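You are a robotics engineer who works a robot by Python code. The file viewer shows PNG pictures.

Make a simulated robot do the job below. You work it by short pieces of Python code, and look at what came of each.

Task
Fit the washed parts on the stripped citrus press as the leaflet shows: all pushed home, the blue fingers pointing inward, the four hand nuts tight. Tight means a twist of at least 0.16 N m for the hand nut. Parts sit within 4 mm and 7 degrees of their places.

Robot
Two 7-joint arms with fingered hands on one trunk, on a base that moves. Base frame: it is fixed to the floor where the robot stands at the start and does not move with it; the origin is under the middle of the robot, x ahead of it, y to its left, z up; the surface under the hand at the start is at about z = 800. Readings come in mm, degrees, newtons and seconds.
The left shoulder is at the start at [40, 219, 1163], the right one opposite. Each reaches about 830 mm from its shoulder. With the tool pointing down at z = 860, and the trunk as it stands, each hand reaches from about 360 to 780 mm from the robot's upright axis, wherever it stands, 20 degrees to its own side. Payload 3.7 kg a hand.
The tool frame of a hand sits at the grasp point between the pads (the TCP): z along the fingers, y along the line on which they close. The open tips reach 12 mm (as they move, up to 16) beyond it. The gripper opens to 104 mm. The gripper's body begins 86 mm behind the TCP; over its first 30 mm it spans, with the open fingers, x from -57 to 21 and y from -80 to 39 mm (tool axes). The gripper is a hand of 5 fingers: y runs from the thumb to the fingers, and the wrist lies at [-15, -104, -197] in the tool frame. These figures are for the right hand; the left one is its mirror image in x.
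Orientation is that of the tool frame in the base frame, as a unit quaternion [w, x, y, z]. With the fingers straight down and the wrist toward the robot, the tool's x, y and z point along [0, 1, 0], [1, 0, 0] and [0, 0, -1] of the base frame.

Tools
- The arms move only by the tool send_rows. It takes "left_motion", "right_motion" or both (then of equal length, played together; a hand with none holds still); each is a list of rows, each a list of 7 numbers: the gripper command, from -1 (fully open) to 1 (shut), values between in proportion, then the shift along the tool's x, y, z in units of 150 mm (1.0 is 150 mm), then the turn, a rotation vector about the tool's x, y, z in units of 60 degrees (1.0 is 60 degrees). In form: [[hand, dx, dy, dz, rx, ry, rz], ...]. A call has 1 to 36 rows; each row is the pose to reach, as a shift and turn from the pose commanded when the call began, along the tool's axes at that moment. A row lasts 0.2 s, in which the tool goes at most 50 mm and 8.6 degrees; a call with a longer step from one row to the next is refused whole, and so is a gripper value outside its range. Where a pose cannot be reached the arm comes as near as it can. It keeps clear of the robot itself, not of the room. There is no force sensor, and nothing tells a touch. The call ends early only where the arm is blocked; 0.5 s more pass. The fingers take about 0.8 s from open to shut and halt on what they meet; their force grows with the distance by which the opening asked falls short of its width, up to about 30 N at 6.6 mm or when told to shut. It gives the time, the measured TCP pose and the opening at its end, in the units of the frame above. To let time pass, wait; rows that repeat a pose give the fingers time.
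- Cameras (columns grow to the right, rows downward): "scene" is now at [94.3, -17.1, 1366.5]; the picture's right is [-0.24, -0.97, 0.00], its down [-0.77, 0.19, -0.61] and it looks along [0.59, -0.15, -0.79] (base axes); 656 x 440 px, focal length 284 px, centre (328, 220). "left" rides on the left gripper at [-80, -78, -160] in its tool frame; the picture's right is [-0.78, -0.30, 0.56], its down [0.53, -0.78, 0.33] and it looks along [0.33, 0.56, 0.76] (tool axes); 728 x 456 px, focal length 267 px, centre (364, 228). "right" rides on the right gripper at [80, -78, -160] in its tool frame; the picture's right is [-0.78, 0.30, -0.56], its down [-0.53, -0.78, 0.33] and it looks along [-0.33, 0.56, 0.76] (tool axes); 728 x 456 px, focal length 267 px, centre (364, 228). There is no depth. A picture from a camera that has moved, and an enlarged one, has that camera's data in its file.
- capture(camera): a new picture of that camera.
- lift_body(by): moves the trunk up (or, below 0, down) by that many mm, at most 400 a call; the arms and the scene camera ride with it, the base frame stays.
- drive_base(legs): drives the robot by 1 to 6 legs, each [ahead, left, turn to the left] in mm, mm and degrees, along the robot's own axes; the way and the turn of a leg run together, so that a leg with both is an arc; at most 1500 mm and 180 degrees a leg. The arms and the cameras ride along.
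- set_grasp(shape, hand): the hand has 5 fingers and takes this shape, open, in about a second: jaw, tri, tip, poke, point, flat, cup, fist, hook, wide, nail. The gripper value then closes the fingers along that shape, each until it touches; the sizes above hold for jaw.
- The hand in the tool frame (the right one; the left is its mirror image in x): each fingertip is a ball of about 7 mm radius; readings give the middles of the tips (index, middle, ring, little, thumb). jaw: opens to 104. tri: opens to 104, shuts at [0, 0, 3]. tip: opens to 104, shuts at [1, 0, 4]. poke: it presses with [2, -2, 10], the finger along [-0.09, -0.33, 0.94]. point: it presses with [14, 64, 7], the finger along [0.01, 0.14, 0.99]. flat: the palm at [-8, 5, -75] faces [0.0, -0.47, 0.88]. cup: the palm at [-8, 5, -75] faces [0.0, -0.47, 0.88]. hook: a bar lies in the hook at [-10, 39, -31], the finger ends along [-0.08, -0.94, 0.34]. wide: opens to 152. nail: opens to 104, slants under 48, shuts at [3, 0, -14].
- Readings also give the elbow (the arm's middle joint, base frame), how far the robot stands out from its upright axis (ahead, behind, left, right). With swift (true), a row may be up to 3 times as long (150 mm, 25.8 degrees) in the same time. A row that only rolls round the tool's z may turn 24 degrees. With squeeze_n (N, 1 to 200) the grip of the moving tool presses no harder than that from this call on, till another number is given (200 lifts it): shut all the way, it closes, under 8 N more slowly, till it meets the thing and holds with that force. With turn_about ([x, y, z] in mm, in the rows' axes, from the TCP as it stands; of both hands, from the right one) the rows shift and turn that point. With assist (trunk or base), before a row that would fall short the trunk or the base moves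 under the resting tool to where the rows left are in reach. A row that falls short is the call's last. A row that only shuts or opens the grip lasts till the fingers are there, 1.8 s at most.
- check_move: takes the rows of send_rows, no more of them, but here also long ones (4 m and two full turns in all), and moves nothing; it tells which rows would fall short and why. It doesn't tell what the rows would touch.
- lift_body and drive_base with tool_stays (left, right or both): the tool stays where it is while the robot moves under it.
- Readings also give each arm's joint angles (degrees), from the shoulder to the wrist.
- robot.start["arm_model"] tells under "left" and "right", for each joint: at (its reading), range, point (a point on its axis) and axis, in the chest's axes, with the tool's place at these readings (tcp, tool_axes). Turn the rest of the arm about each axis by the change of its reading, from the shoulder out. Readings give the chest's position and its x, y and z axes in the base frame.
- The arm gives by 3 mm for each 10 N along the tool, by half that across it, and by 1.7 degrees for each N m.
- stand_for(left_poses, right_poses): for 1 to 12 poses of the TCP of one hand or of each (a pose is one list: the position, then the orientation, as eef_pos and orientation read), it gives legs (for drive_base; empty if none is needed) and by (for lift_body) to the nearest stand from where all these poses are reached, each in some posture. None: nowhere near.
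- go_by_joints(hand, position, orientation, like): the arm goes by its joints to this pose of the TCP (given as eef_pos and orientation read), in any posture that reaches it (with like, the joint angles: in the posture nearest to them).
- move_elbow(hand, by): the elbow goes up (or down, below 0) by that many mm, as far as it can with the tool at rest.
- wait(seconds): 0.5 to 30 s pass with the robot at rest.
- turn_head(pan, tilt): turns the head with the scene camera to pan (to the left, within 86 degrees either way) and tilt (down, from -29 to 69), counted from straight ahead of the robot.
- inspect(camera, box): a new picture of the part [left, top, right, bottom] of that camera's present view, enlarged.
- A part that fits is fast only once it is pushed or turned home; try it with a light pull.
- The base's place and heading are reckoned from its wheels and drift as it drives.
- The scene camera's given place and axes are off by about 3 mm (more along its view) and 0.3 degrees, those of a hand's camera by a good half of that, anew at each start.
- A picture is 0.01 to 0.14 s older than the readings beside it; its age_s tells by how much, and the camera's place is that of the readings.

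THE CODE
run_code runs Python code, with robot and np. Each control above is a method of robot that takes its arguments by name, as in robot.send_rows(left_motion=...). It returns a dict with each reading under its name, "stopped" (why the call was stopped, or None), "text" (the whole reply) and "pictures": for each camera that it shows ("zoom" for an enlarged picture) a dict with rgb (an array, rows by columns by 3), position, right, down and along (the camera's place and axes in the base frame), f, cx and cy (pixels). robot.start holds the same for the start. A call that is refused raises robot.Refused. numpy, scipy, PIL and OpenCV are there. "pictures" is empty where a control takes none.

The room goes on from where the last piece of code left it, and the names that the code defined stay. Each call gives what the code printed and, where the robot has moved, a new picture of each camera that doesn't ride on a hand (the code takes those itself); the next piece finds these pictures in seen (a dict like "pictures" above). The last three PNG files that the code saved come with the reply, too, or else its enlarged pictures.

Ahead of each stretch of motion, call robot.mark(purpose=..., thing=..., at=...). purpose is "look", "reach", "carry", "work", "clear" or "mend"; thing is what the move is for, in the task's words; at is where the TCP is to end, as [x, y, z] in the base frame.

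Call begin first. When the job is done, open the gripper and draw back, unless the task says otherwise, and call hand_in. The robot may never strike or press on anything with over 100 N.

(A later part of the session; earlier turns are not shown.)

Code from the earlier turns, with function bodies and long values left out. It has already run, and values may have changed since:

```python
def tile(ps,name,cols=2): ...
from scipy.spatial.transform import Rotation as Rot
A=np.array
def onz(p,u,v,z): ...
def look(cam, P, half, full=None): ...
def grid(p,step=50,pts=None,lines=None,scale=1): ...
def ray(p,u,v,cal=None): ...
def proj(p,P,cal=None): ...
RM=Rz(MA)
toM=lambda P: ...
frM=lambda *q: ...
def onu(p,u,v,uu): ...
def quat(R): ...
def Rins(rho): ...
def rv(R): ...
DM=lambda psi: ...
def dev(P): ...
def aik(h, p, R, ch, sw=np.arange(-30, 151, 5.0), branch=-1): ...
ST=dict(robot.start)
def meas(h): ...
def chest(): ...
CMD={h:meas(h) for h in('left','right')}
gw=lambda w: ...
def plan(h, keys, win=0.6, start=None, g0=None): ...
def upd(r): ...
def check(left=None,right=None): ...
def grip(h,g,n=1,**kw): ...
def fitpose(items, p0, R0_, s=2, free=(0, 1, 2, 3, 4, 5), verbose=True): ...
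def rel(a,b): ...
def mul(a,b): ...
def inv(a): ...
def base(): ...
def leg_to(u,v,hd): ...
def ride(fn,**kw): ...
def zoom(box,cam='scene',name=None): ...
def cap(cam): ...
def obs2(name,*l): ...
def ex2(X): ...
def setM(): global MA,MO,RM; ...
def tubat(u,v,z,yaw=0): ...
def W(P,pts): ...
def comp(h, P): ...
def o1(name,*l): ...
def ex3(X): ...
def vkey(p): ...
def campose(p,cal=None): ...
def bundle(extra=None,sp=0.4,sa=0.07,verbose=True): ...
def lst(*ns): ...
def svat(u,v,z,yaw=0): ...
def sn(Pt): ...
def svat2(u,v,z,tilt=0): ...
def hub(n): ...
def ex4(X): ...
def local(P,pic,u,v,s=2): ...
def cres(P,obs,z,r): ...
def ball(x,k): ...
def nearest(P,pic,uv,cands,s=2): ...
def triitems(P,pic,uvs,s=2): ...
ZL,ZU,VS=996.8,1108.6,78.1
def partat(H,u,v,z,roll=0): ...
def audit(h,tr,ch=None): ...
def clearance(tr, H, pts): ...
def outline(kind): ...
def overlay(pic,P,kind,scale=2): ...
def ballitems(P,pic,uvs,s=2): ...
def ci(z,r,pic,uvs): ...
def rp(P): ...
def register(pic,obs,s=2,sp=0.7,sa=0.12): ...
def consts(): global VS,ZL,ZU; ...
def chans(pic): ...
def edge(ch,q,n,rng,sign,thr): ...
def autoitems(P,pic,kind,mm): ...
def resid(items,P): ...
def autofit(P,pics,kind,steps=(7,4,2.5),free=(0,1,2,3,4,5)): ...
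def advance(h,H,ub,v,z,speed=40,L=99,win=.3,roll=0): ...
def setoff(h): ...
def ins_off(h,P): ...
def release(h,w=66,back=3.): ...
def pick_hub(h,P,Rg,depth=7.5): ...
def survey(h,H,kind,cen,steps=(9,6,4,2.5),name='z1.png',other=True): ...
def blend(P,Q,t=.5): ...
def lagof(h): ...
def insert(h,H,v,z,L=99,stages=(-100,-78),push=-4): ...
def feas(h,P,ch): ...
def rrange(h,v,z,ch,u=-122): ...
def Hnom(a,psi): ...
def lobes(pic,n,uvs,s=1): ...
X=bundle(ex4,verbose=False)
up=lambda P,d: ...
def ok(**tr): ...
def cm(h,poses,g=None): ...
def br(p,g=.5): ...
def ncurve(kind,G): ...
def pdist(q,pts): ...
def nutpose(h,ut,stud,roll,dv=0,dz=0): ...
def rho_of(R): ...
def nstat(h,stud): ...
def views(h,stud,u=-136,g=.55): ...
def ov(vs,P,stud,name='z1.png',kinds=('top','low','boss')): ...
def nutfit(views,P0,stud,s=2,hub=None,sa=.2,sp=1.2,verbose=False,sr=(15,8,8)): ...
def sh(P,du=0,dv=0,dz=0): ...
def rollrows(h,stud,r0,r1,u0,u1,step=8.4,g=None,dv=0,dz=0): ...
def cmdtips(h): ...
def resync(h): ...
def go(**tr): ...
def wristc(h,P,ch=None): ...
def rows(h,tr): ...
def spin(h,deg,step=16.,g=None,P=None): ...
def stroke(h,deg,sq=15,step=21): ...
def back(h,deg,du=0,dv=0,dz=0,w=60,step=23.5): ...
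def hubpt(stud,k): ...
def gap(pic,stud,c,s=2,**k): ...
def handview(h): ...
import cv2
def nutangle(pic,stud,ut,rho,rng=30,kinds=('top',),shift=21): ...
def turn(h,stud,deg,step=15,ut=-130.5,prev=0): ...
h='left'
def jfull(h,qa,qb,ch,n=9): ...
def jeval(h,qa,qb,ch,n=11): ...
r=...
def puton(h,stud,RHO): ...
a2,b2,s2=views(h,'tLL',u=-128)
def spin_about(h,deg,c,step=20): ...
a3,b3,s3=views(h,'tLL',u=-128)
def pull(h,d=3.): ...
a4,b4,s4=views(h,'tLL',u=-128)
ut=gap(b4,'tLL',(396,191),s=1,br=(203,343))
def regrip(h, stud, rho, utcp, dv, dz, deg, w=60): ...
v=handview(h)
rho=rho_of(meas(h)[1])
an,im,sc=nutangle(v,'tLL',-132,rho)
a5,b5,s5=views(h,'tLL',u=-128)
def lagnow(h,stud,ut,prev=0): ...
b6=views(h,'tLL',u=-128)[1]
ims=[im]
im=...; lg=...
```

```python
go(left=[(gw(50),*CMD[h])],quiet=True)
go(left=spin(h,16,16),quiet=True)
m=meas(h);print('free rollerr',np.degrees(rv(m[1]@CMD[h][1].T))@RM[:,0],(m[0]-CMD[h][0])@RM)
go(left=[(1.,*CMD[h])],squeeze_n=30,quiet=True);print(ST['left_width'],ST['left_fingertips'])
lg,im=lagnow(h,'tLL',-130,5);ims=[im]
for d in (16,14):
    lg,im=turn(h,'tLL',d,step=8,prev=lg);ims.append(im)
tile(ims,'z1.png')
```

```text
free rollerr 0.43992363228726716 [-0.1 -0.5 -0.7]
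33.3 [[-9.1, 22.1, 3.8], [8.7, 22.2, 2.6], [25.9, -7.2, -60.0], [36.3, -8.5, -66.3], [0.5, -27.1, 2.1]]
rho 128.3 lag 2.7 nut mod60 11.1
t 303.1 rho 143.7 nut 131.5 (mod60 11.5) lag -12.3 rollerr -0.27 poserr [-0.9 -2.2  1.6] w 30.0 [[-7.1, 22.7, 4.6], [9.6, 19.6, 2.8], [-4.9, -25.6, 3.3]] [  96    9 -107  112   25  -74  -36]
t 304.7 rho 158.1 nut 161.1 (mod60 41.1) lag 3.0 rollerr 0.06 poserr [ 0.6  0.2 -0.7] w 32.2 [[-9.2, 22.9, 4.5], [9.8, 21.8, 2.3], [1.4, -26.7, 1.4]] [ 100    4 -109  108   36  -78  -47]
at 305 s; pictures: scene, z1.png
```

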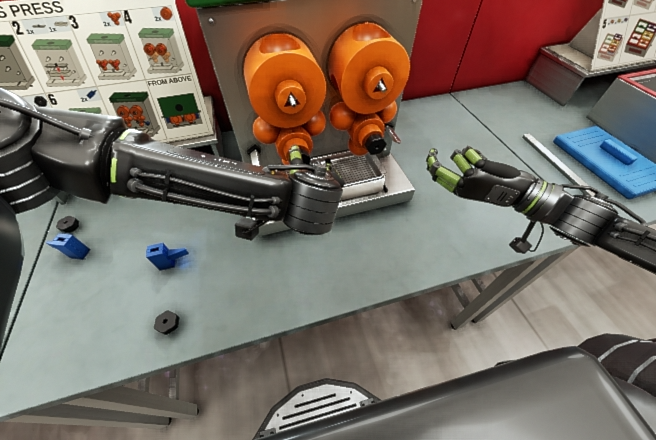

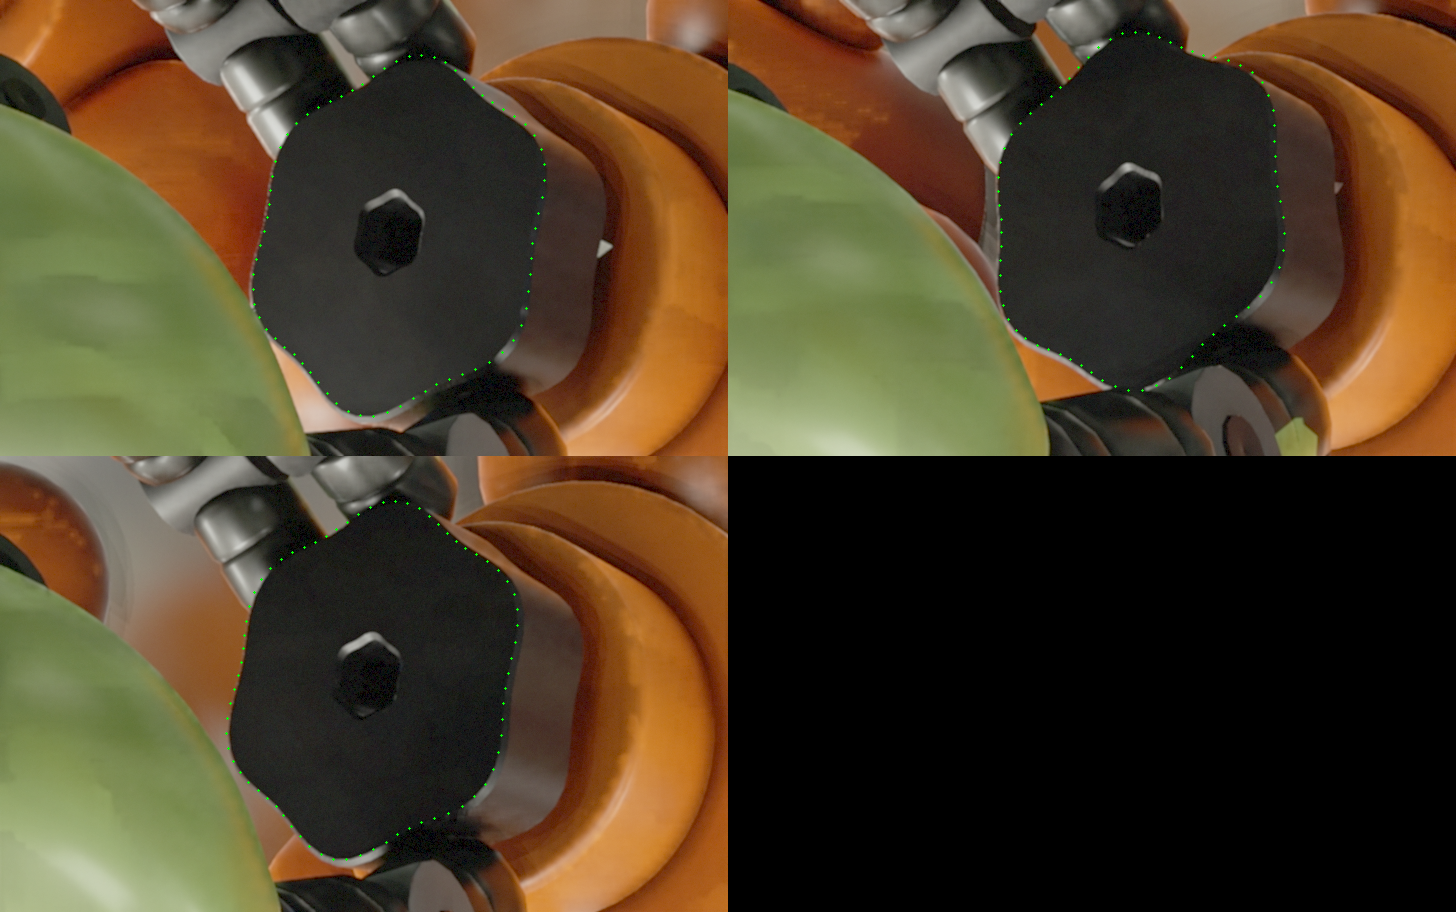

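```python
b7=look('right',frM(-125,VS,ZL),32);w7=look('right',frM(-80,VS,ZL),70);s7=look('scene',frM(-80,VS,ZL),50);l7=cap('left')
tile([br(b7),br(b6),br(w7),br(s7)],'z1.png');grid(br(l7,.8),scale=2).save('z2.png')
print(r['text'][:200]);print(ST['text'])
```

```text
time: 249.0
left_eef_pos: [359.2, -118.9, 1030.5]
left_orientation: [0.025, 0.962, -0.095, 0.256]
left_width: 33.2
left_shape: tri
left_fingertips: [[-9.0, 22.0, 4.4], [8.4, 24.0, 4.2], [24.6, -4.9, -
time: 304.7
left_eef_pos: [442.2, -240.2, 1000.0]
left_orientation: [-0.337, 0.545, -0.451, 0.622]
left_width: 32.2
left_shape: tri
left_fingertips: [[-9.2, 22.9, 4.5], [9.8, 21.8, 2.3], [25.0, -4.0, -65.4], [37.1, -5.9, -69.3], [1.4, -26.7, 1.4]]
left_joint angles: [100.1, 3.7, -108.6, 108.5, 36.2, -78.2, -46.7]
left_elbow: [353.2, 80.1, 1202.9]
right_eef_pos: [312.2, -491.3, 1009.0]
right_orientation: [0.707, 0.102, 0.699, -0.035]
right_width: 61.8
right_shape: tri
right_fingertips: [[8.1, 37.1, 3.9], [-9.7, 37.0, 4.1], [-25.9, -7.2, -54.6], [-36.1, -8.2, -61.9], [-0.8, -38.6, 2.8]]
right_joint angles: [-57.7, 72.7, 36.9, 118.3, 18.8, 27.9, -35.8]
right_elbow: [-182.5, -554.5, 1096.1]
left joints allow a turn about the tool's z of: [80.0, -200.0]
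trunk travel left (down, up): [-391.0, 81.0]
robot x, y, heading: [-40.6, -52.5, -13.7]
stands out: [528.0, 350.0, 286.0, 596.0]
chest position: [-38.8, -51.3, 1153.0]
chest axes: [[0.9718, -0.2359, -0.0015], [0.2359, 0.9718, 0.0022], [0.001, -0.0024, 1.0]]
head pan, tilt: [-14.0, 52.3]
at 305 s; pictures: z1.png, z2.png
```

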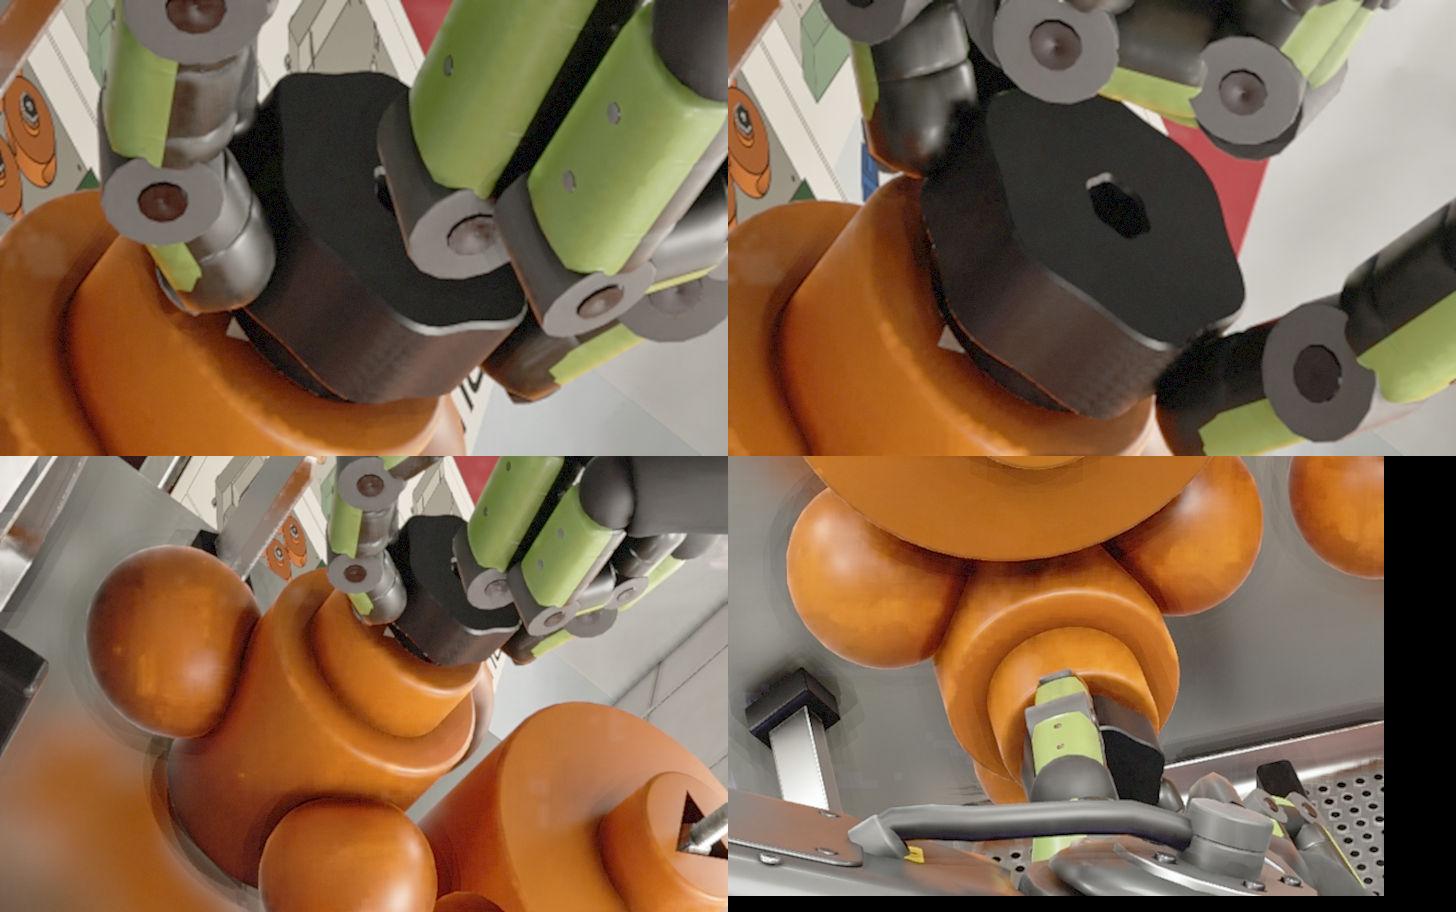

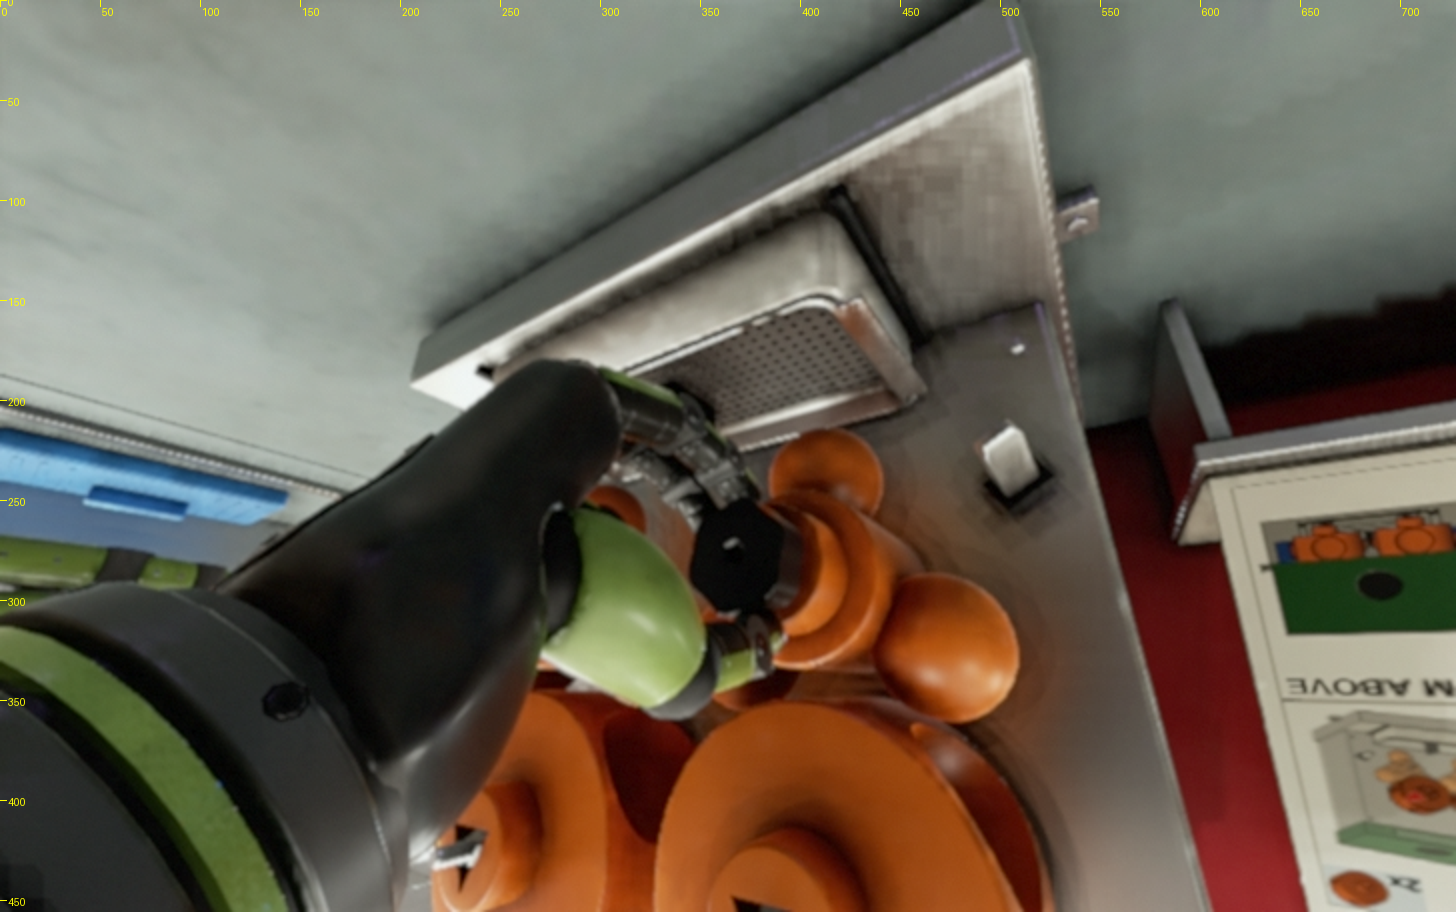

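```python
robot.mark(purpose='work',thing='hand nut',at=list(CMD[h][0]))
go(left=[(1.,*CMD[h])],squeeze_n=10,quiet=True);print(ST['left_width'],ST['left_fingertips'])
lg,im=turn(h,'tLL',20,step=7,prev=3);ims=[ims[-1],im]
b8=look('right',frM(-125,VS,ZL),32)
tile(ims+[br(b7),br(b8)],'z1.png')
```

```text
34.2 [[-8.7, 23.9, 3.5], [8.9, 23.9, 3.3], [25.0, -4.0, -65.4], [37.1, -5.9, -69.3], [-0.6, -27.3, 3.7]]
t 307.2 rho 177.8 nut 177.4 (mod60 57.4) lag -0.4 rollerr -0.20 poserr [ 0.4  0.2 -0.6] w 34.7 [[-8.7, 23.9, 3.5], [8.9, 23.9, 3.3], [-0.4, -26.6, 3.2]] [ 102   -3 -109  102   47  -86  -63]
at 307 s; pictures: scene, z1.png
```

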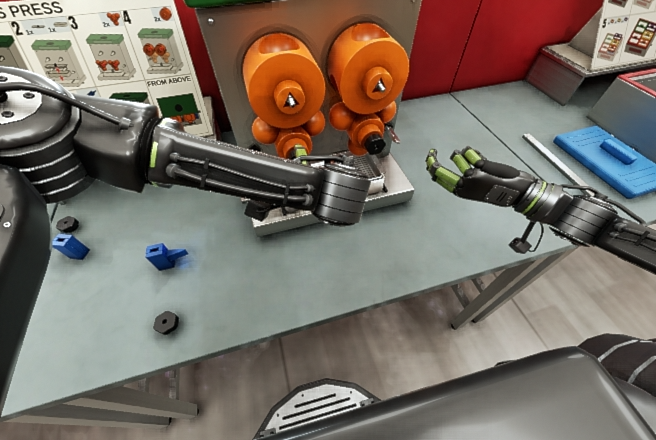

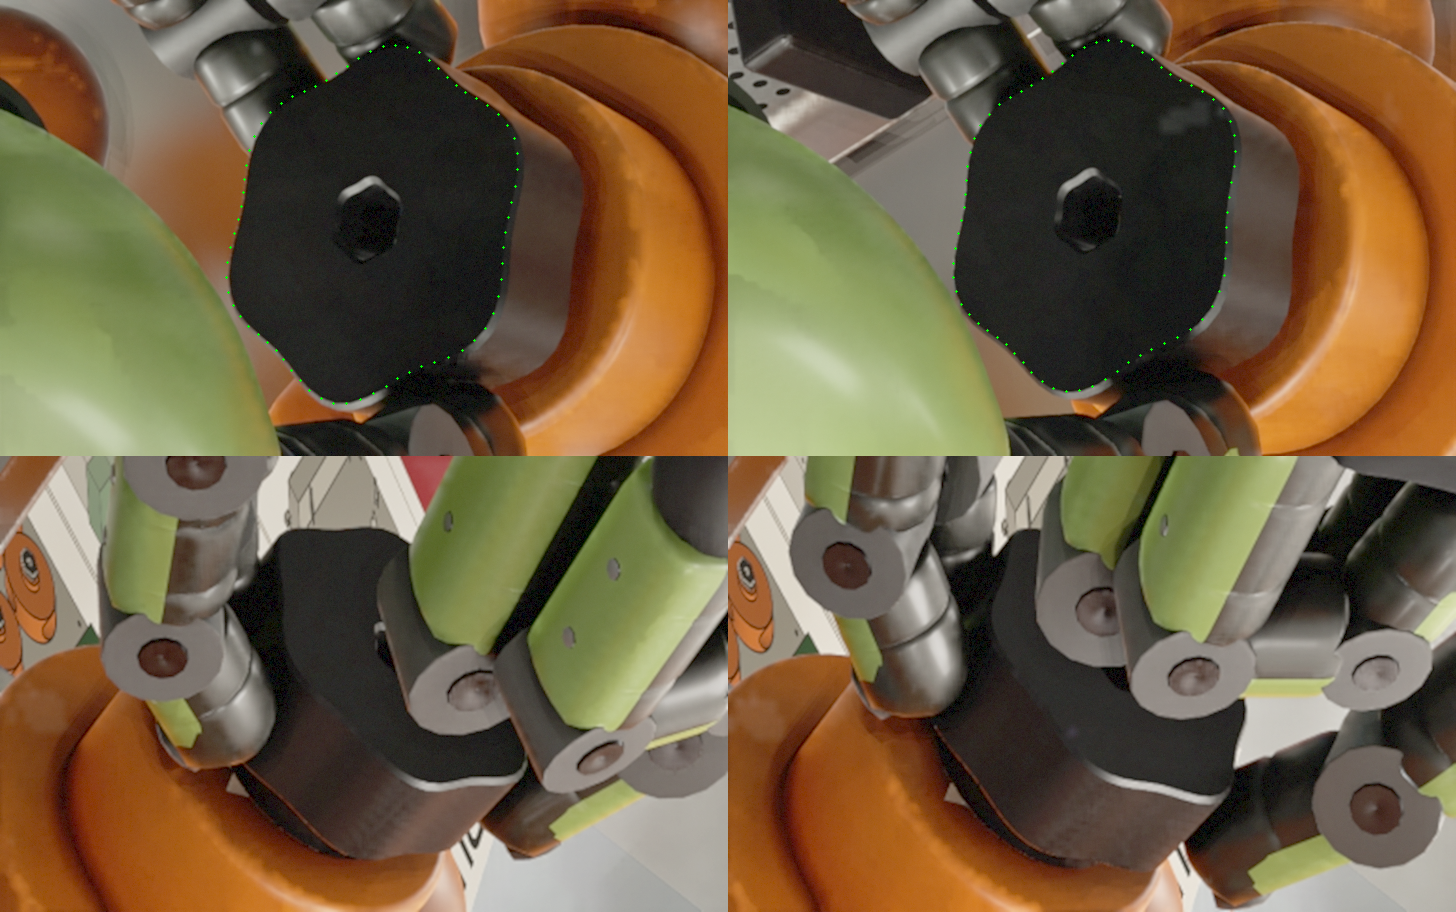

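```python
def match(pa,pb,box,r=30):
    x0,y0,x1,y1=box;ga=cv2.cvtColor(br(pa)['rgb'],cv2.COLOR_RGB2GRAY).astype(np.float32);gb=cv2.cvtColor(br(pb)['rgb'],cv2.COLOR_RGB2GRAY).astype(np.float32)
    gb=cv2.copyMakeBorder(gb,r,r,r,r,cv2.BORDER_REPLICATE)
    m=cv2.matchTemplate(gb[y0:y1+2*r,x0:x1+2*r],ga[y0:y1,x0:x1],cv2.TM_CCOEFF_NORMED);m=cv2.resize(m,None,fx=4,fy=4,interpolation=cv2.INTER_CUBIC)
    _,v,_,l=cv2.minMaxLoc(m);return np.round((A(l)+.5)/4-.5-r,1),round(v,2)
C=hubpt('tLL','br');Lf=None
for nm,p,cn in(('b2',b2,(207,336)),('b3',b3,(211,338)),('b4',b4,(203,343)),('b5',b5,(204,346)),('b6',b6,(210,346)),('b7',b7,(227,333)),('b8',b8,(218,341))):
    o,d=ray(b6,20,130);Lf=o+d*750
    print(nm,'pred shift',np.round(proj(p,C)-proj(b6,C),1),'corner',A(cn)-(210,346),'hub',*match(b6,p,(30,230,150,440)),'leaflet',*match(b6,p,(4,70,45,200)),'pred',np.round(proj(p,Lf)-proj(b6,Lf),1))
print('1 mm deeper =',proj(b6,C+RM[:,0])-proj(b6,C))
```

```text
b2 pred shift [-0.6 -3.4] corner [ -3 -10] hub [-5.4 -6.9] 0.98 leaflet [ -2.9 -10.4] 0.99 pred [ 0.5 -3.7]
b3 pred shift [ 2.1 -6.5] corner [ 1 -8] hub [ -0.6 -10.6] 0.99 leaflet [ -0.9 -11.4] 1.0 pred [ 2.  -5.4]
b4 pred shift [1.9 0. ] corner [-7 -3] hub [-6.6 -2.1] 0.99 leaflet [-9.1 -1.6] 0.97 pred [-1.4 -0.7]
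b5 pred shift [3.7 1.5] corner [-6  0] hub [-6.4 -0.9] 0.99 leaflet [-8.4 -1.1] 0.97 pred [0.3 0.5]
b6 pred shift [0. 0.] corner [0 0] hub [ 0.1 -0.1] 1.0 leaflet [0.1 0.1] 1.0 pred [0. 0.]
b7 pred shift [ 15.7 -11.6] corner [ 17 -13] hub [13.6 -7.9] 0.85 leaflet [ 14.1 -10.6] 0.99 pred [ 13.8 -11.4]
b8 pred shift [ 16.7 -17.6] corner [ 8 -5] hub [4.6 0.4] 0.94 leaflet [ 3.4 -1.6] 1.0 pred [ 11.4 -11.1]
1 mm deeper = [-4.   4.8]
at 307 s; pictures: none, as the robot has not moved
```

```python
robot.mark(purpose='mend',thing='hand nut',at=list(CMD[h][0]))
regrip(h,'tLL',-5,-126.3,-1.5,1.8,183)
go(left=[(1.,*CMD[h])],squeeze_n=8,quiet=True)
lg,im=lagnow(h,'tLL',-130);ims=[im];tot=0
for d in (100,100):
    l2,im=turn(h,'tLL',d,step=20,prev=lg);ims.append(im)
    if abs(l2-lg)>8: break
    lg=l2
b9=look('right',frM(-125,VS,ZL),32)
tile(ims[-3:]+[br(b9)],'z1.png')
```

```text
t 312.3 rows 9 chest z 1154.3
left M [-124.9   77.  1001.5] err [1.4 0.5 1. ] [ 0.1 -0.4  0.3] w 51.9 q [ 36   2 -77  85 -91 -83  99] elb [-395.  366.  903.]
rho -4.9 lag 2.4 nut mod60 57.5
t 315.3 rho 94.8 nut 56.8 (mod60 56.8) lag -38.0 rollerr -0.18 poserr [ 0.1  1.1 -1.1] w 33.0 [[-9.1, 22.9, 4.1], [9.5, 22.9, 4.4], [-4.7, -25.7, 2.3]] [ 66  22 -92 116 -22 -60  -6]
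at 315 s; pictures: scene, z1.png
```

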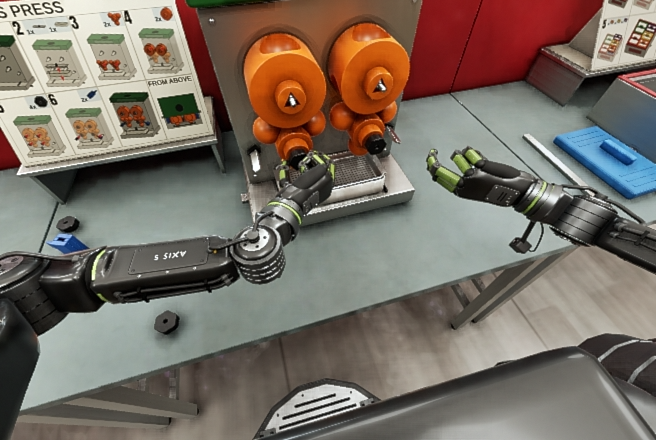

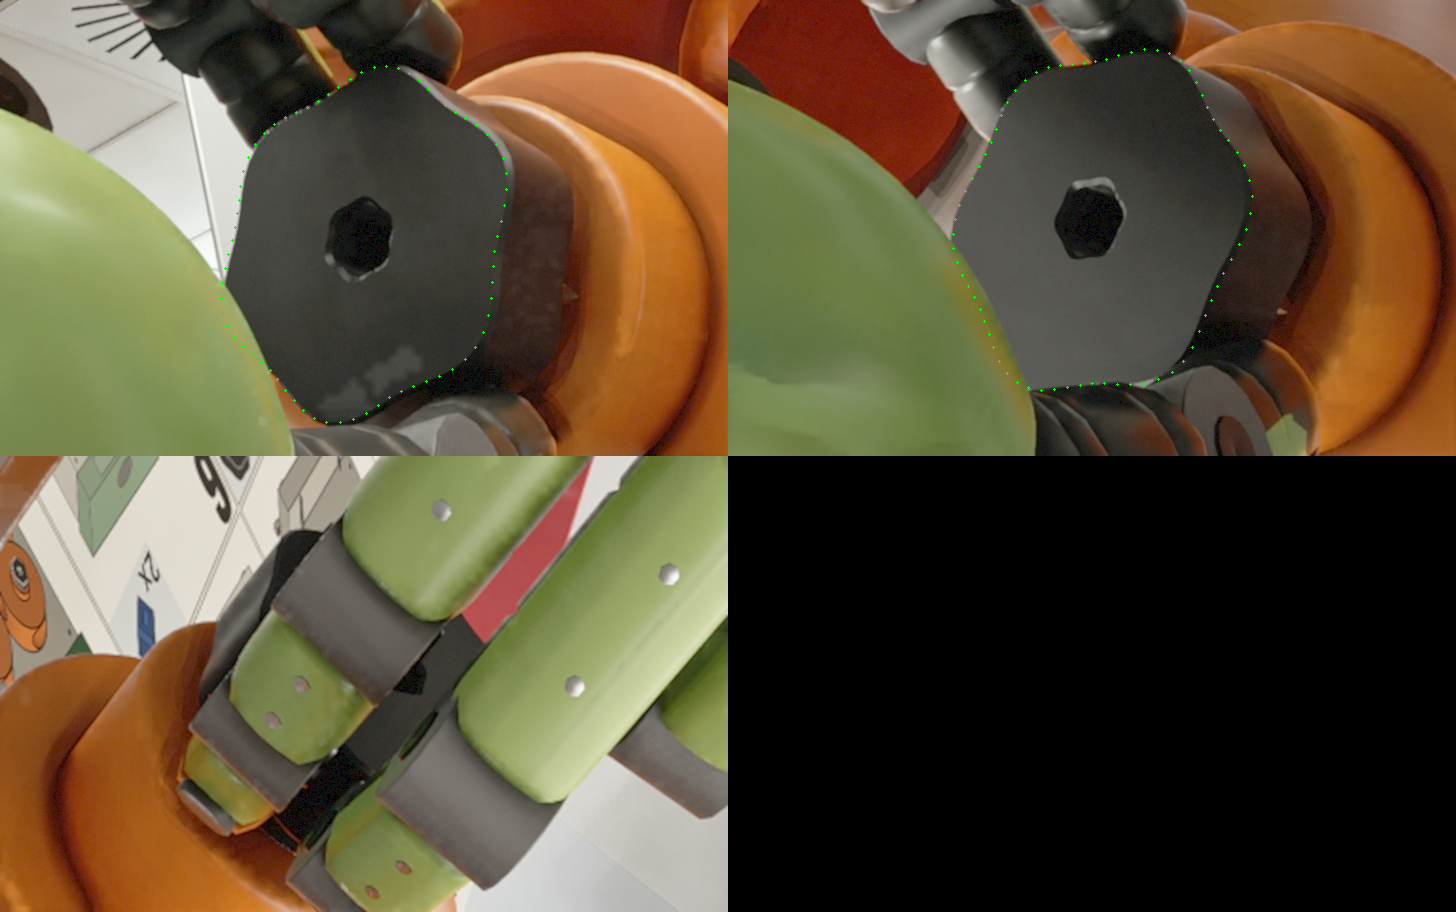

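```python
robot.mark(purpose='work',thing='hand nut',at=list(CMD[h][0]))
go(left=[(gw(50),*CMD[h])],quiet=True)
go(left=spin(h,19,19),quiet=True)
go(left=[(1.,*CMD[h])],squeeze_n=30,quiet=True);print(ST['left_width'],ST['left_fingertips'])
lg,im=lagnow(h,'tLL',-130,3);ims=[im];n0=(rho_of(meas(h)[1])+lg)
for d in (16,8,8):
    lg,im=turn(h,'tLL',d,step=8,prev=lg);ims.append(im)
    if abs(rho_of(meas(h)[1])+lg-n0)>10: break
tile(ims,'z1.png')
```

```text
29.4 [[-8.1, 21.7, 3.9], [9.9, 22.5, 4.0], [25.3, -6.6, -59.9], [36.4, -7.6, -66.2], [1.1, -26.1, 3.2]]
rho 114.0 lag 2.4 nut mod60 56.4
t 319.8 rho 129.5 nut 115.5 (mod60 55.5) lag -14.0 rollerr -0.51 poserr [ 0.2 -1.9  2.2] w 28.7 [[-8.2, 22.8, 3.6], [9.5, 20.5, 2.6], [-7.0, -26.4, 3.6]] [ 84  15 -99 115  11 -72 -33]
t 320.5 rho 136.7 nut 114.9 (mod60 54.9) lag -21.8 rollerr -1.31 poserr [ 0.6 -3.6  1.7] w 28.8 [[-8.2, 23.8, 4.5], [9.5, 19.2, 2.1], [-5.7, -25.5, 3.2]] [  87   13 -100  114   17  -75  -38]
t 321.2 rho 144.6 nut 116.7 (mod60 56.7) lag -27.9 rollerr -1.41 poserr [ 1.4 -2.3  1.4] w 28.7 [[-9.4, 24.4, 4.2], [10.9, 19.3, 3.7], [-5.7, -25.5, 3.2]] [  90   10 -102  112   24  -78  -43]
at 321 s; pictures: scene, z1.png
```

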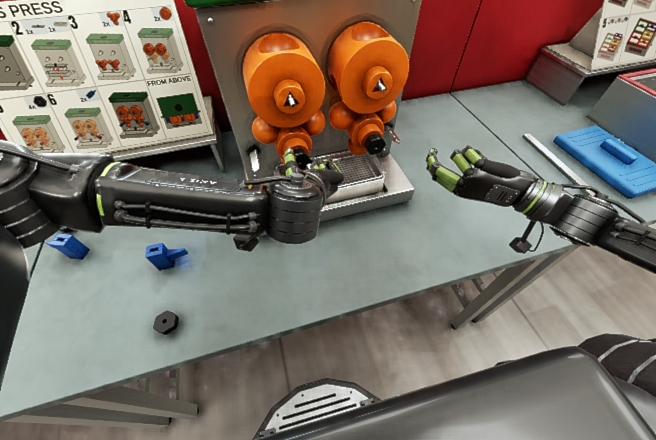

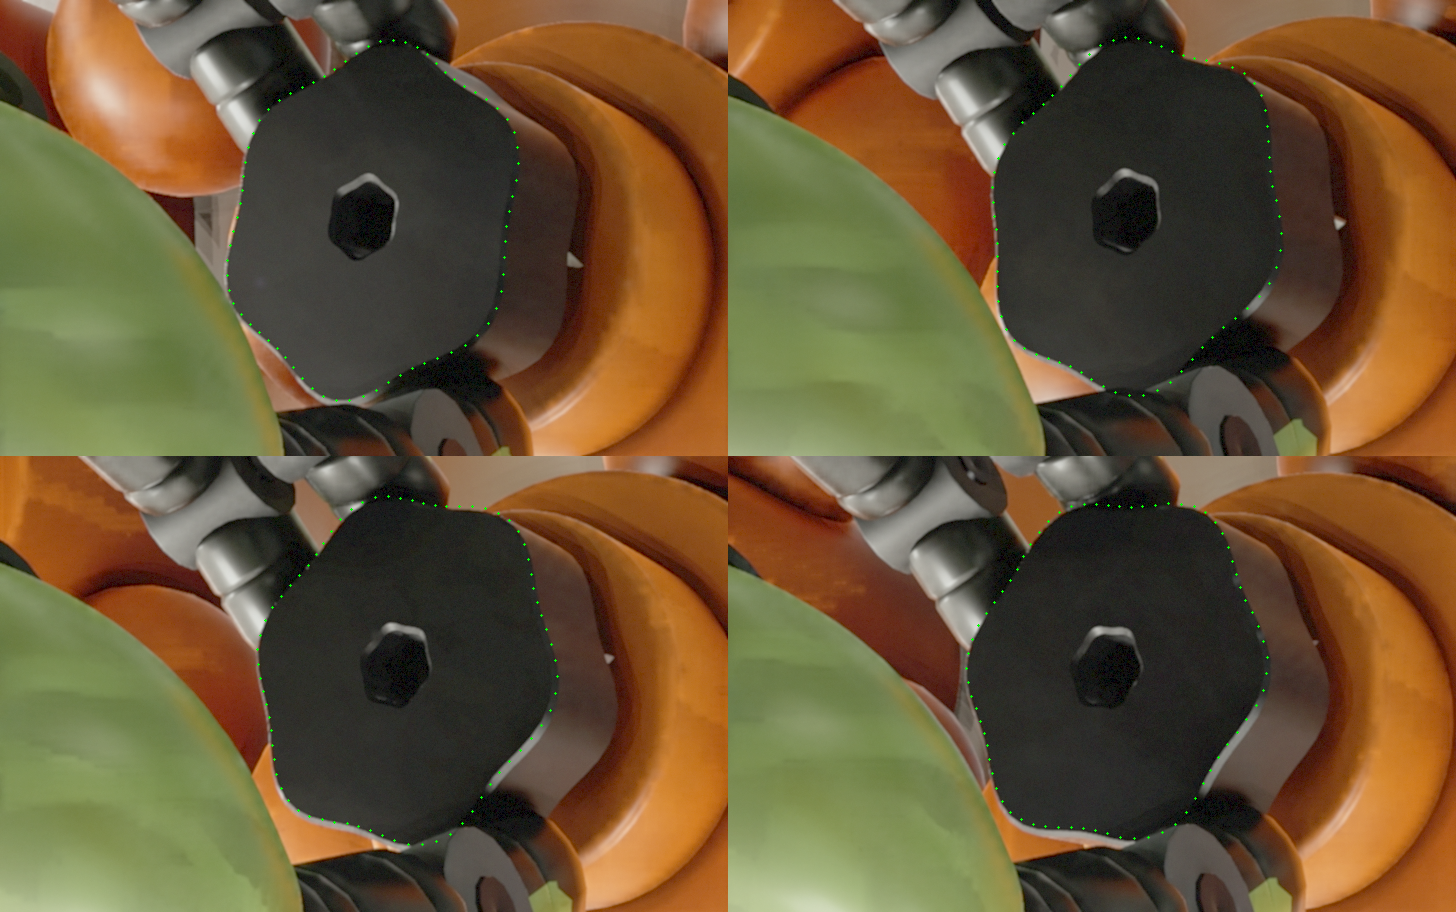

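```python
print({k:np.round(toM(v)).astype(int).tolist() for k,v in X.items()})
ch=chest()
for psi in (-23.5,6.5,36.5,66.5,96.5): print('n3',psi,round(feas('left',(frM(27.5,631.5,816.5),DM(psi)),ch)),round(feas('left',(frM(-10,620,900),DM(psi)),ch)))
for psi in (20.8,80.8,140.8): print('n1',psi,round(feas('right',(frM(-288,391.7,816.5),DM(psi)),ch)),round(feas('right',(frM(-288,380,900),DM(psi)),ch)))
for psi in (36.5,):
    print(robot.stand_for(left_poses=[list(frM(27.5,631.5,816.5))+list(quat(DM(psi)))],right_poses=[list(frM(-288,391.7,816.5))+list(quat(DM(80.8)))])['text'])
for h_,P in(('left',(frM(27.5,631.5,816.5),DM(36.5))),('right',(frM(-288,391.7,816.5),DM(80.8))),('right',(frM(-288,391.7,816.5),DM(20.8)))):
    o=aik(h_,*P,ch,np.arange(0,121,20.))
    print(h_,o and [(int(t),q.round().astype(int).tolist(),round(m),e.round().tolist()) for t,q,m,e in o])
```

```text
{'d1a': [-242, 552, 898], 'd1b': [-232, 526, 899], 'd1c': [-260, 530, 899], 'b1fl': [-132, 418, 858], 'b1fr': [-132, 386, 858], 'b1nr': [-159, 387, 858], 'b1nl': [-159, 418, 858], 'b1nlb': [-158, 418, 799], 'b1nrb': [-159, 387, 799], 'b1tip': [-146, 350, 840], 'n1': [-288, 392, 821], 'n2': [-207, 372, 821], 'd2a': [-231, 227, 898], 'd2b': [-253, 209, 898], 'd2c': [-258, 237, 898], 'b2a': [-42, 603, 858], 'b2b': [-54, 575, 858], 'b2c': [-79, 585, 858], 'b2d': [-67, 614, 858], 'b2bb': [-55, 575, 799], 'b2cb': [-79, 586, 799], 'b2db': [-67, 614, 799], 'n3': [27, 631, 821], 'bolt': [-5, 213, 814], 'bk1': [8, 222, 811], 'bk2': [-15, 222, 810], 'baseFL': [-137, 198, 847], 'n4': [-221, -225, 821], 'svLf': [-207, 72, 817], 'svLn': [-297, 69, 817], 'svRf': [-200, -181, 817], 'svRn': [-289, -184, 816], 'tUL': [-123, 78, 1111], 'tUR': [-123, -78, 1111], 'tLL': [-123, 78, 999], 'tLR': [-123, -78, 999], 'rUL': [-8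, 78, 1124], 'rUR': [-8, -78, 1124], 'rLL': [-8, 78, 1012], 'rLR': [-8, -78, 1012], 'kLL': [-92, 78, 1012], 'kUR': [-92, -78, 1124], 'kLR': [-92, -78, 1012], 'kLLl': [-90, 90, 992], 'kLLr': [-92, 67, 993], 'pLa': [-18, 155, 959], 'pLb': [-19, 169, 952], 'pLc': [-18, 151, 952], 'pLta': [-77, 156, 956], 'pLtb': [-76, 166, 950], 'pLtc': [-76, 154, 953], 'pLtd': [-76, 165, 947], 'pRa': [-19, -155, 959], 'pRb': [-18, -169, 951], 'pRta': [-76, -156, 956], 'pRtb': [-74, -167, 950], 'hfl': [-209, 47, 801], 'hfr': [-203, -156, 801], 'hnl': [-292, 44, 801], 'hnr': [-286, -158, 801], 'railR': [-128, -126, 856], 'railL': [-128, 126, 856], 'baseFR': [-136, -198, 847], 'r1a': [152, -359, 899], 'r1b': [143, -387, 899], 'r1c': [124, -365, 899], 'r2a': [-80, -419, 899], 'r2b': [-108, -426, 899], 'r2c': [-100, -399, 899]}
n3 -23.5 -99 48
n3 6.5 40 62
n3 36.5 45 53
n3 66.5 30 39
n3 96.5 -99 28
n1 20.8 6 6
n1 80.8 16 18
n1 140.8 -1 4
legs: [[75.0, 75.0, 0.0]]
by: 0.0
left [(0, [50, 20, 11, 47, -8, -65, 19], 43, [-340.0, 484.0, 980.0]), (20, [50, 27, -7, 47, 7, -65, 28], 45, [-351.0, 517.0, 988.0]), (40, [53, 35, -27, 47, 21, -63, 37], 45, [-357.0, 547.0, 1007.0]), (60, [59, 41, -49, 47, 35, -59, 45], 45, [-358.0, 570.0, 1036.0]), (80, [68, 45, -74, 47, 49, -54, 52], 45, [-353.0, 583.0, 1069.0]), (100, [79, 45, -100, 47, 64, -47, 58], 45, [-344.0, 584.0, 1104.0]), (120, [89, 42, -125, 47, 79, -39, 62], 22, [-332.0, 573.0, 1136.0])]
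right [(0, [20, -28, -41, 83, 15, -86, -34], -5, [-489.0, 103.0, 901.0]), (20, [30, -19, -52, 83, 28, -81, -21], 4, [-441.0, 60.0, 905.0]), (40, [42, -13, -64, 83, 40, -74, -10], 10, [-393.0, 25.0, 929.0]), (60, [54, -9, -78, 83, 51, -64, 0], 14, [-349.0, 2.0, 971.0]), (80, [66, -7, -91, 83, 61, -52, 9], 16, [-317.0, -6.0, 1027.0]), (100, [79, -9, -105, 83, 70, -40, 17], 14, [-299.0, 3.0, 1088.0]), (120, [91, -14, -118, 83, 79, -27, 24], 9, [-297.0, 26.0, 1149.0])]
right [(0, [11, -31, -55, 86, -28, -86, 29], -8, [-536.0, 121.0, 896.0]), (20, [24, -24, -65, 86, -14, -91, 42], -1, [-477.0, 89.0, 898.0]), (40, [37, -20, -75, 86, 1, -92, 56], 3, [-420.0, 64.0, 922.0]), (60, [51, -18, -86, 86, 15, -90, 70], 5, [-370.0, 51.0, 965.0]), (80, [64, -18, -97, 86, 29, -85, 83], 5, [-335.0, 51.0, 1022.0]), (100, [78, -21, -107, 86, 41, -77, 95], 2, [-317.0, 63.0, 1085.0]), (120, [91, -26, -117, 86, 53, -67, 105], -3, [-320.0, 86.0, 1147.0])]
at 321 s; pictures: scene
```

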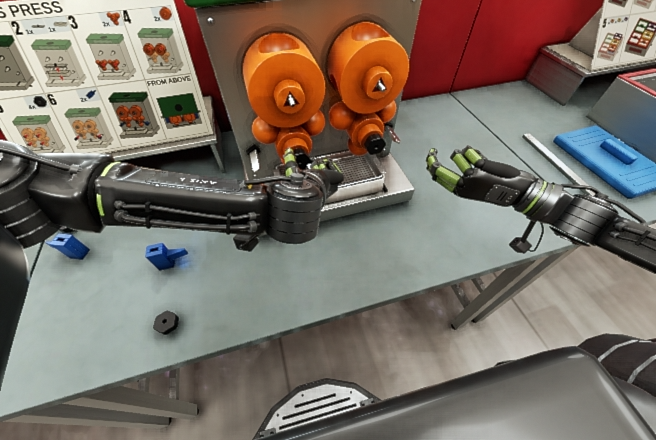

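```python
s9=zoom([0,100,240,260]);grid(s9,scale=2,pts=[X['n3']]).save('z1.png')
for psi in (6.5,36.5,66.5):
    print(psi,robot.stand_for(left_poses=[list(frM(27.5,631.5,816.5))+list(quat(DM(psi)))])['text'].replace('\n',' '))
for psi in (20.8,80.8):
    print(psi,robot.stand_for(right_poses=[list(frM(-288,391.7,816.5))+list(quat(DM(psi)))])['text'].replace('\n',' '))
```

```text
6.5 legs: [[75.0, 75.0, 0.0]] by: 0.0
36.5 legs: [[75.0, 75.0, 0.0]] by: 0.0
66.5 legs: [[150.0, 0.0, 0.0]] by: 0.0
20.8 legs: [] by: 0.0
80.8 legs: [[0.0, 75.0, 0.0]] by: 0.0
at 321 s; pictures: scene, z1.png
```

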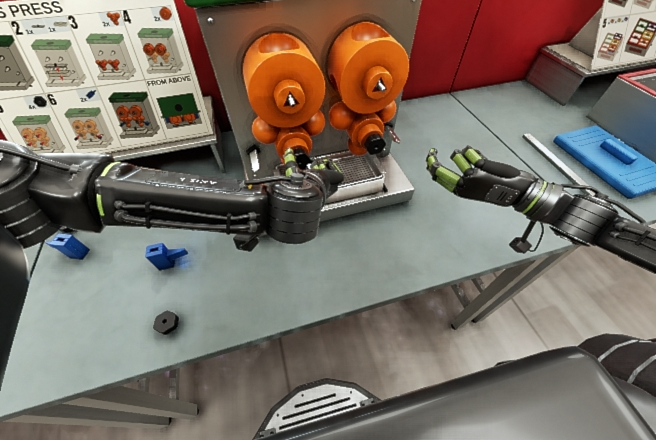

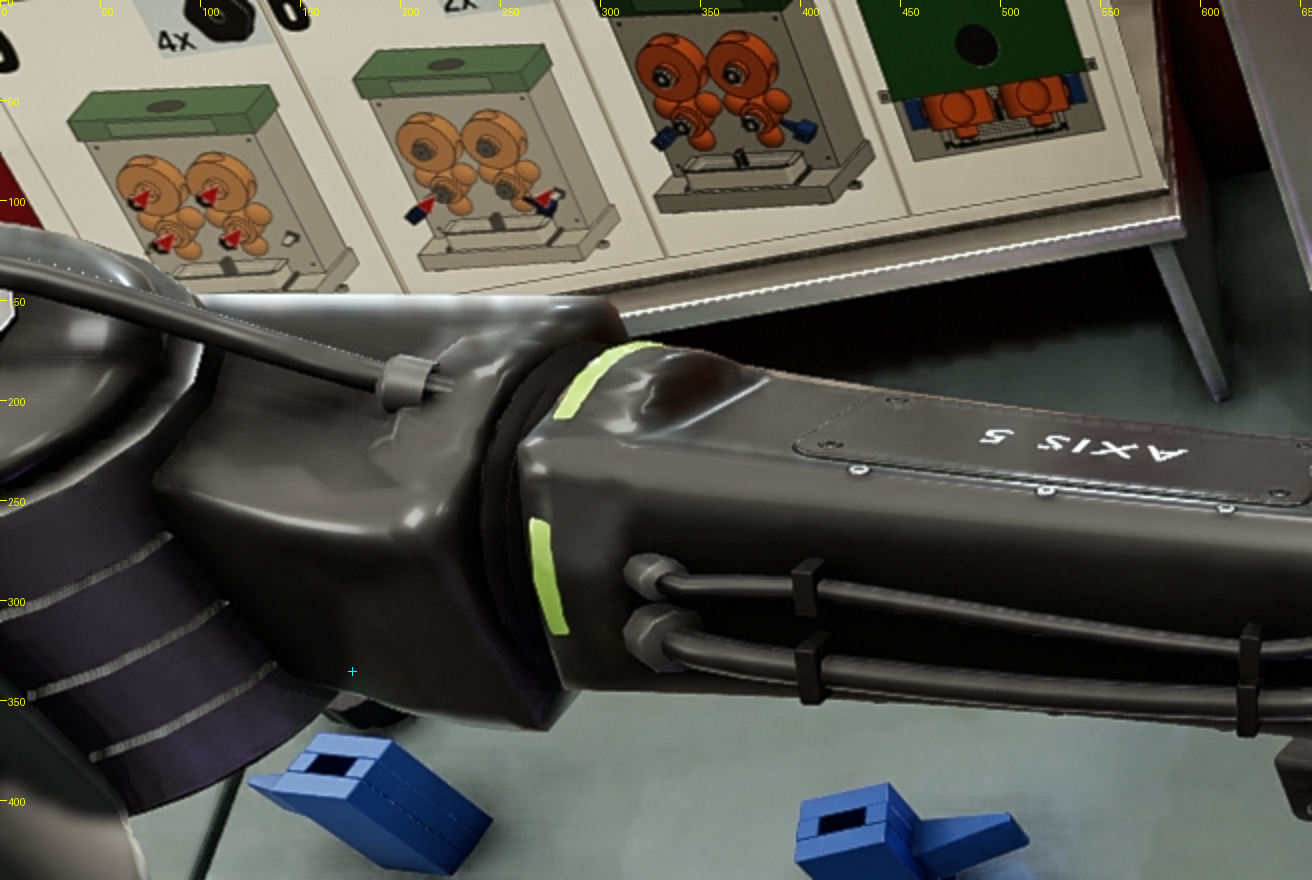

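```python
S=cap('scene')
A1=onz(s9,609,201,799);A2=onz(S,57,203,799);print(toM(A1),toM(A2))
for du in (0,-15,-30): print(du,toM(onu(s9,592,112,toM(A1)[0]+du)) if False else '', end='')
o,d=ray(s9,592,112)
for z in (880,900,920): print(z,toM(o+d*(z-o[2])/d[2]),toM(onz(S,20,171,z)))
c0=CMD[h]
P3=(frM(27.5,631.5,816.5),DM(36.5))
k1=sh(c0,-40);k2=(frM(-215,250,1040),blend(c0,P3,.4)[1]);k3=(frM(-100,500,990),blend(c0,P3,.8)[1]);k4=(frM(12,622,890),P3[1]);k5=up(P3,22)
print(np.degrees(np.linalg.norm(rv(c0[1].T@P3[1]))),np.round(k2[1][:,2]@RM,2),np.round(k3[1][:,2]@RM,2))
T3=[(gw(60),*c0)]*2+plan(h,[(k1,150,None),(k2,230,None,41),(k3,230,gw(54),41),(k4,200,None,41),(k5,140,None)],win=.5,g0=gw(60))
print(len(T3));check(left=T3);print(cm(h,[x[1:] for x in T3[::2]]+[k5,P3]))
```

```text
[116.7 261.6 799. ] [128.1 686.6 799. ]
0 -15 -30 880 [156.6 251.7 880. ] [175.4 724.5 880. ]
900 [127.3 247.1 900. ] [145.3 700.2 900. ]
920 [ 98.  242.6 920. ] [115.2 675.9 920. ]
178.23230316909914 [ 0.7 -0.7 -0.3] [ 0.1 -0.4 -0.9]
31
31 rows: left hand would fall short: row 17, 18, 19, 20, 21, 22, 23, 24, 25, 26, 27, 28, 29, 30, 31 (row 17: joint 7 at its end (1 is at the shoulder); short by 27.0 mm and 8.0 degrees; another posture of the arm reaches the last pose; with assist the robot looks for a place from which the rows are in reach)
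left fingertips at the last pose, as now bent (base frame): [[726.0, 276.0, 835.0], [712.0, 293.0, 836.0], [685.0, 296.0, 904.0], [679.0, 306.0, 910.0], [680.0, 259.0, 836.0]]
left hand would fall short: row 9, 10, 11, 12, 13, 14, 15, 16, 17, 18 (row 9: joint 7 at its end (1 is at the shoulder); short by 31.0 mm and 8.0 degrees; another posture of the arm reaches the last pose; with assist the robot looks for a place from which the rows are in reach)
at 321 s; pictures: scene
```

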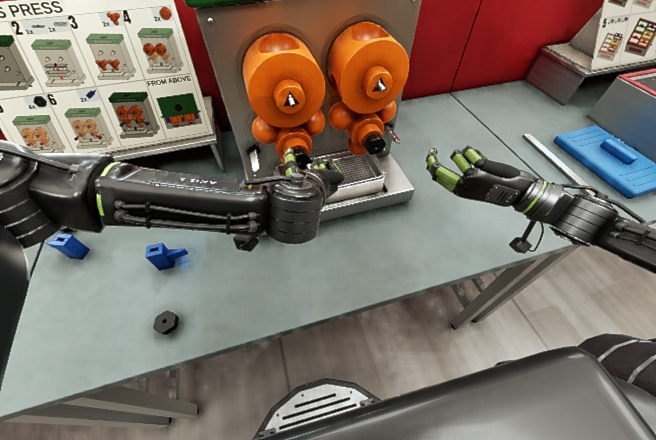

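```python
def RP(rho,pt): return Rot.from_rotvec(RM[:,1]*np.radians(pt)).as_matrix()@Rins(rho)
print(np.degrees(np.linalg.norm(rv(RP(-36.5,90).T@DM(36.5)))))
k1=sh(c0,-36);k2=(frM(-200,230,1030),RP(85,25));k3=(frM(-130,440,1010),RP(25,62));k4=(frM(10,620,900),RP(-36.5,90))
T3=[(gw(60),*c0)]*2+plan(h,[(k1,150,None),(k2,230,None,41),(k3,230,gw(54),41),(k4,200,None,41),(k5,140,None)],win=.5,g0=gw(60))
print(len(T3));check(left=T3);print(cm(h,[x[1:] for x in T3[::2]]+[k5,P3]));audit(h,T3)
```

```text
8.454446746113363e-15
33
33 rows: left hand would fall short: row 12, 13, 14, 15 (row 12: joint 4 at its end (1 is at the shoulder); short by 8.0 mm and 3.0 degrees; another posture of the arm reaches the last pose; with assist the robot looks for a place from which the rows are in reach)
left fingertips at the last pose, as now bent (base frame): [[726.0, 276.0, 835.0], [712.0, 293.0, 836.0], [685.0, 296.0, 904.0], [679.0, 306.0, 910.0], [680.0, 259.0, 836.0]]
left hand would fall short: row 7, 8 (row 7: joint 4 at its end (1 is at the shoulder); short by 27.0 mm and 10.0 degrees; another posture of the arm reaches the last pose; with assist the robot looks for a place from which the rows are in reach)
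margins [32, 32, 31, 28, 23, 19, 14, 11, 7, 4, 1, -1, -2, -1, 0, 2, 4, 6, 9, 12, 16, 20, 25, 31, 37, 45, 53, 55, 55, 56, 54, 50, 48]
at 321 s; pictures: scene
```

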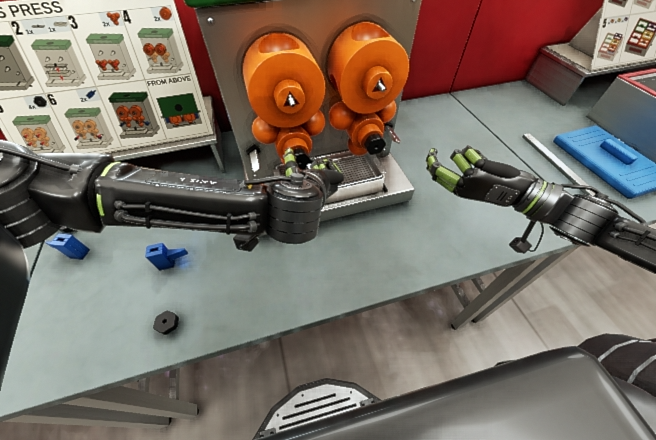

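```python
k1=sh(c0,-34);k2=(frM(-168,190,1010),RP(108,30));k3=(frM(-105,380,985),RP(50,66));k4=(frM(10,620,895),RP(-36.5,90))
T3=[(gw(60),*c0)]*2+plan(h,[(k1,150,None),(k2,230,None,41),(k3,230,gw(54),41),(k4,200,None,41),(k5,140,None)],win=.5,g0=gw(60))
audit(h,T3);print(cm(h,[x[1:] for x in T3[::2]]+[k5,P3]))
robot.mark(purpose='reach',thing='hand nut',at=list(P3[0]))
go(left=T3)
L=look('left',X['n3'],100);sz=look('scene',frM(-120,VS,ZL),28);an,im,sc=nutangle(sz,'tLL',-130,-3.4);print(an)
tile([grid(L,pts=[X['n3']]),im,cap('left')],'z1.png')
```

```text
margins [32, 32, 31, 28, 24, 21, 18, 16, 14, 13, 13, 13, 15, 16, 18, 21, 23, 26, 29, 31, 33, 35, 39, 42, 47, 52, 56, 56, 56, 56, 54, 50, 48]
every row is in reach
t 328.9 rows 33 chest z 1153.4
left M [ 26.8 632.3 838.4] err [-0.7  0.8 -0.1] [ 0.1 -0.1  0. ] w 54.3 q [ 67  46 -67  52  46 -59  52] elb [-361.  592. 1072.]
-3.886222740014588
at 329 s; pictures: scene, z1.png
```

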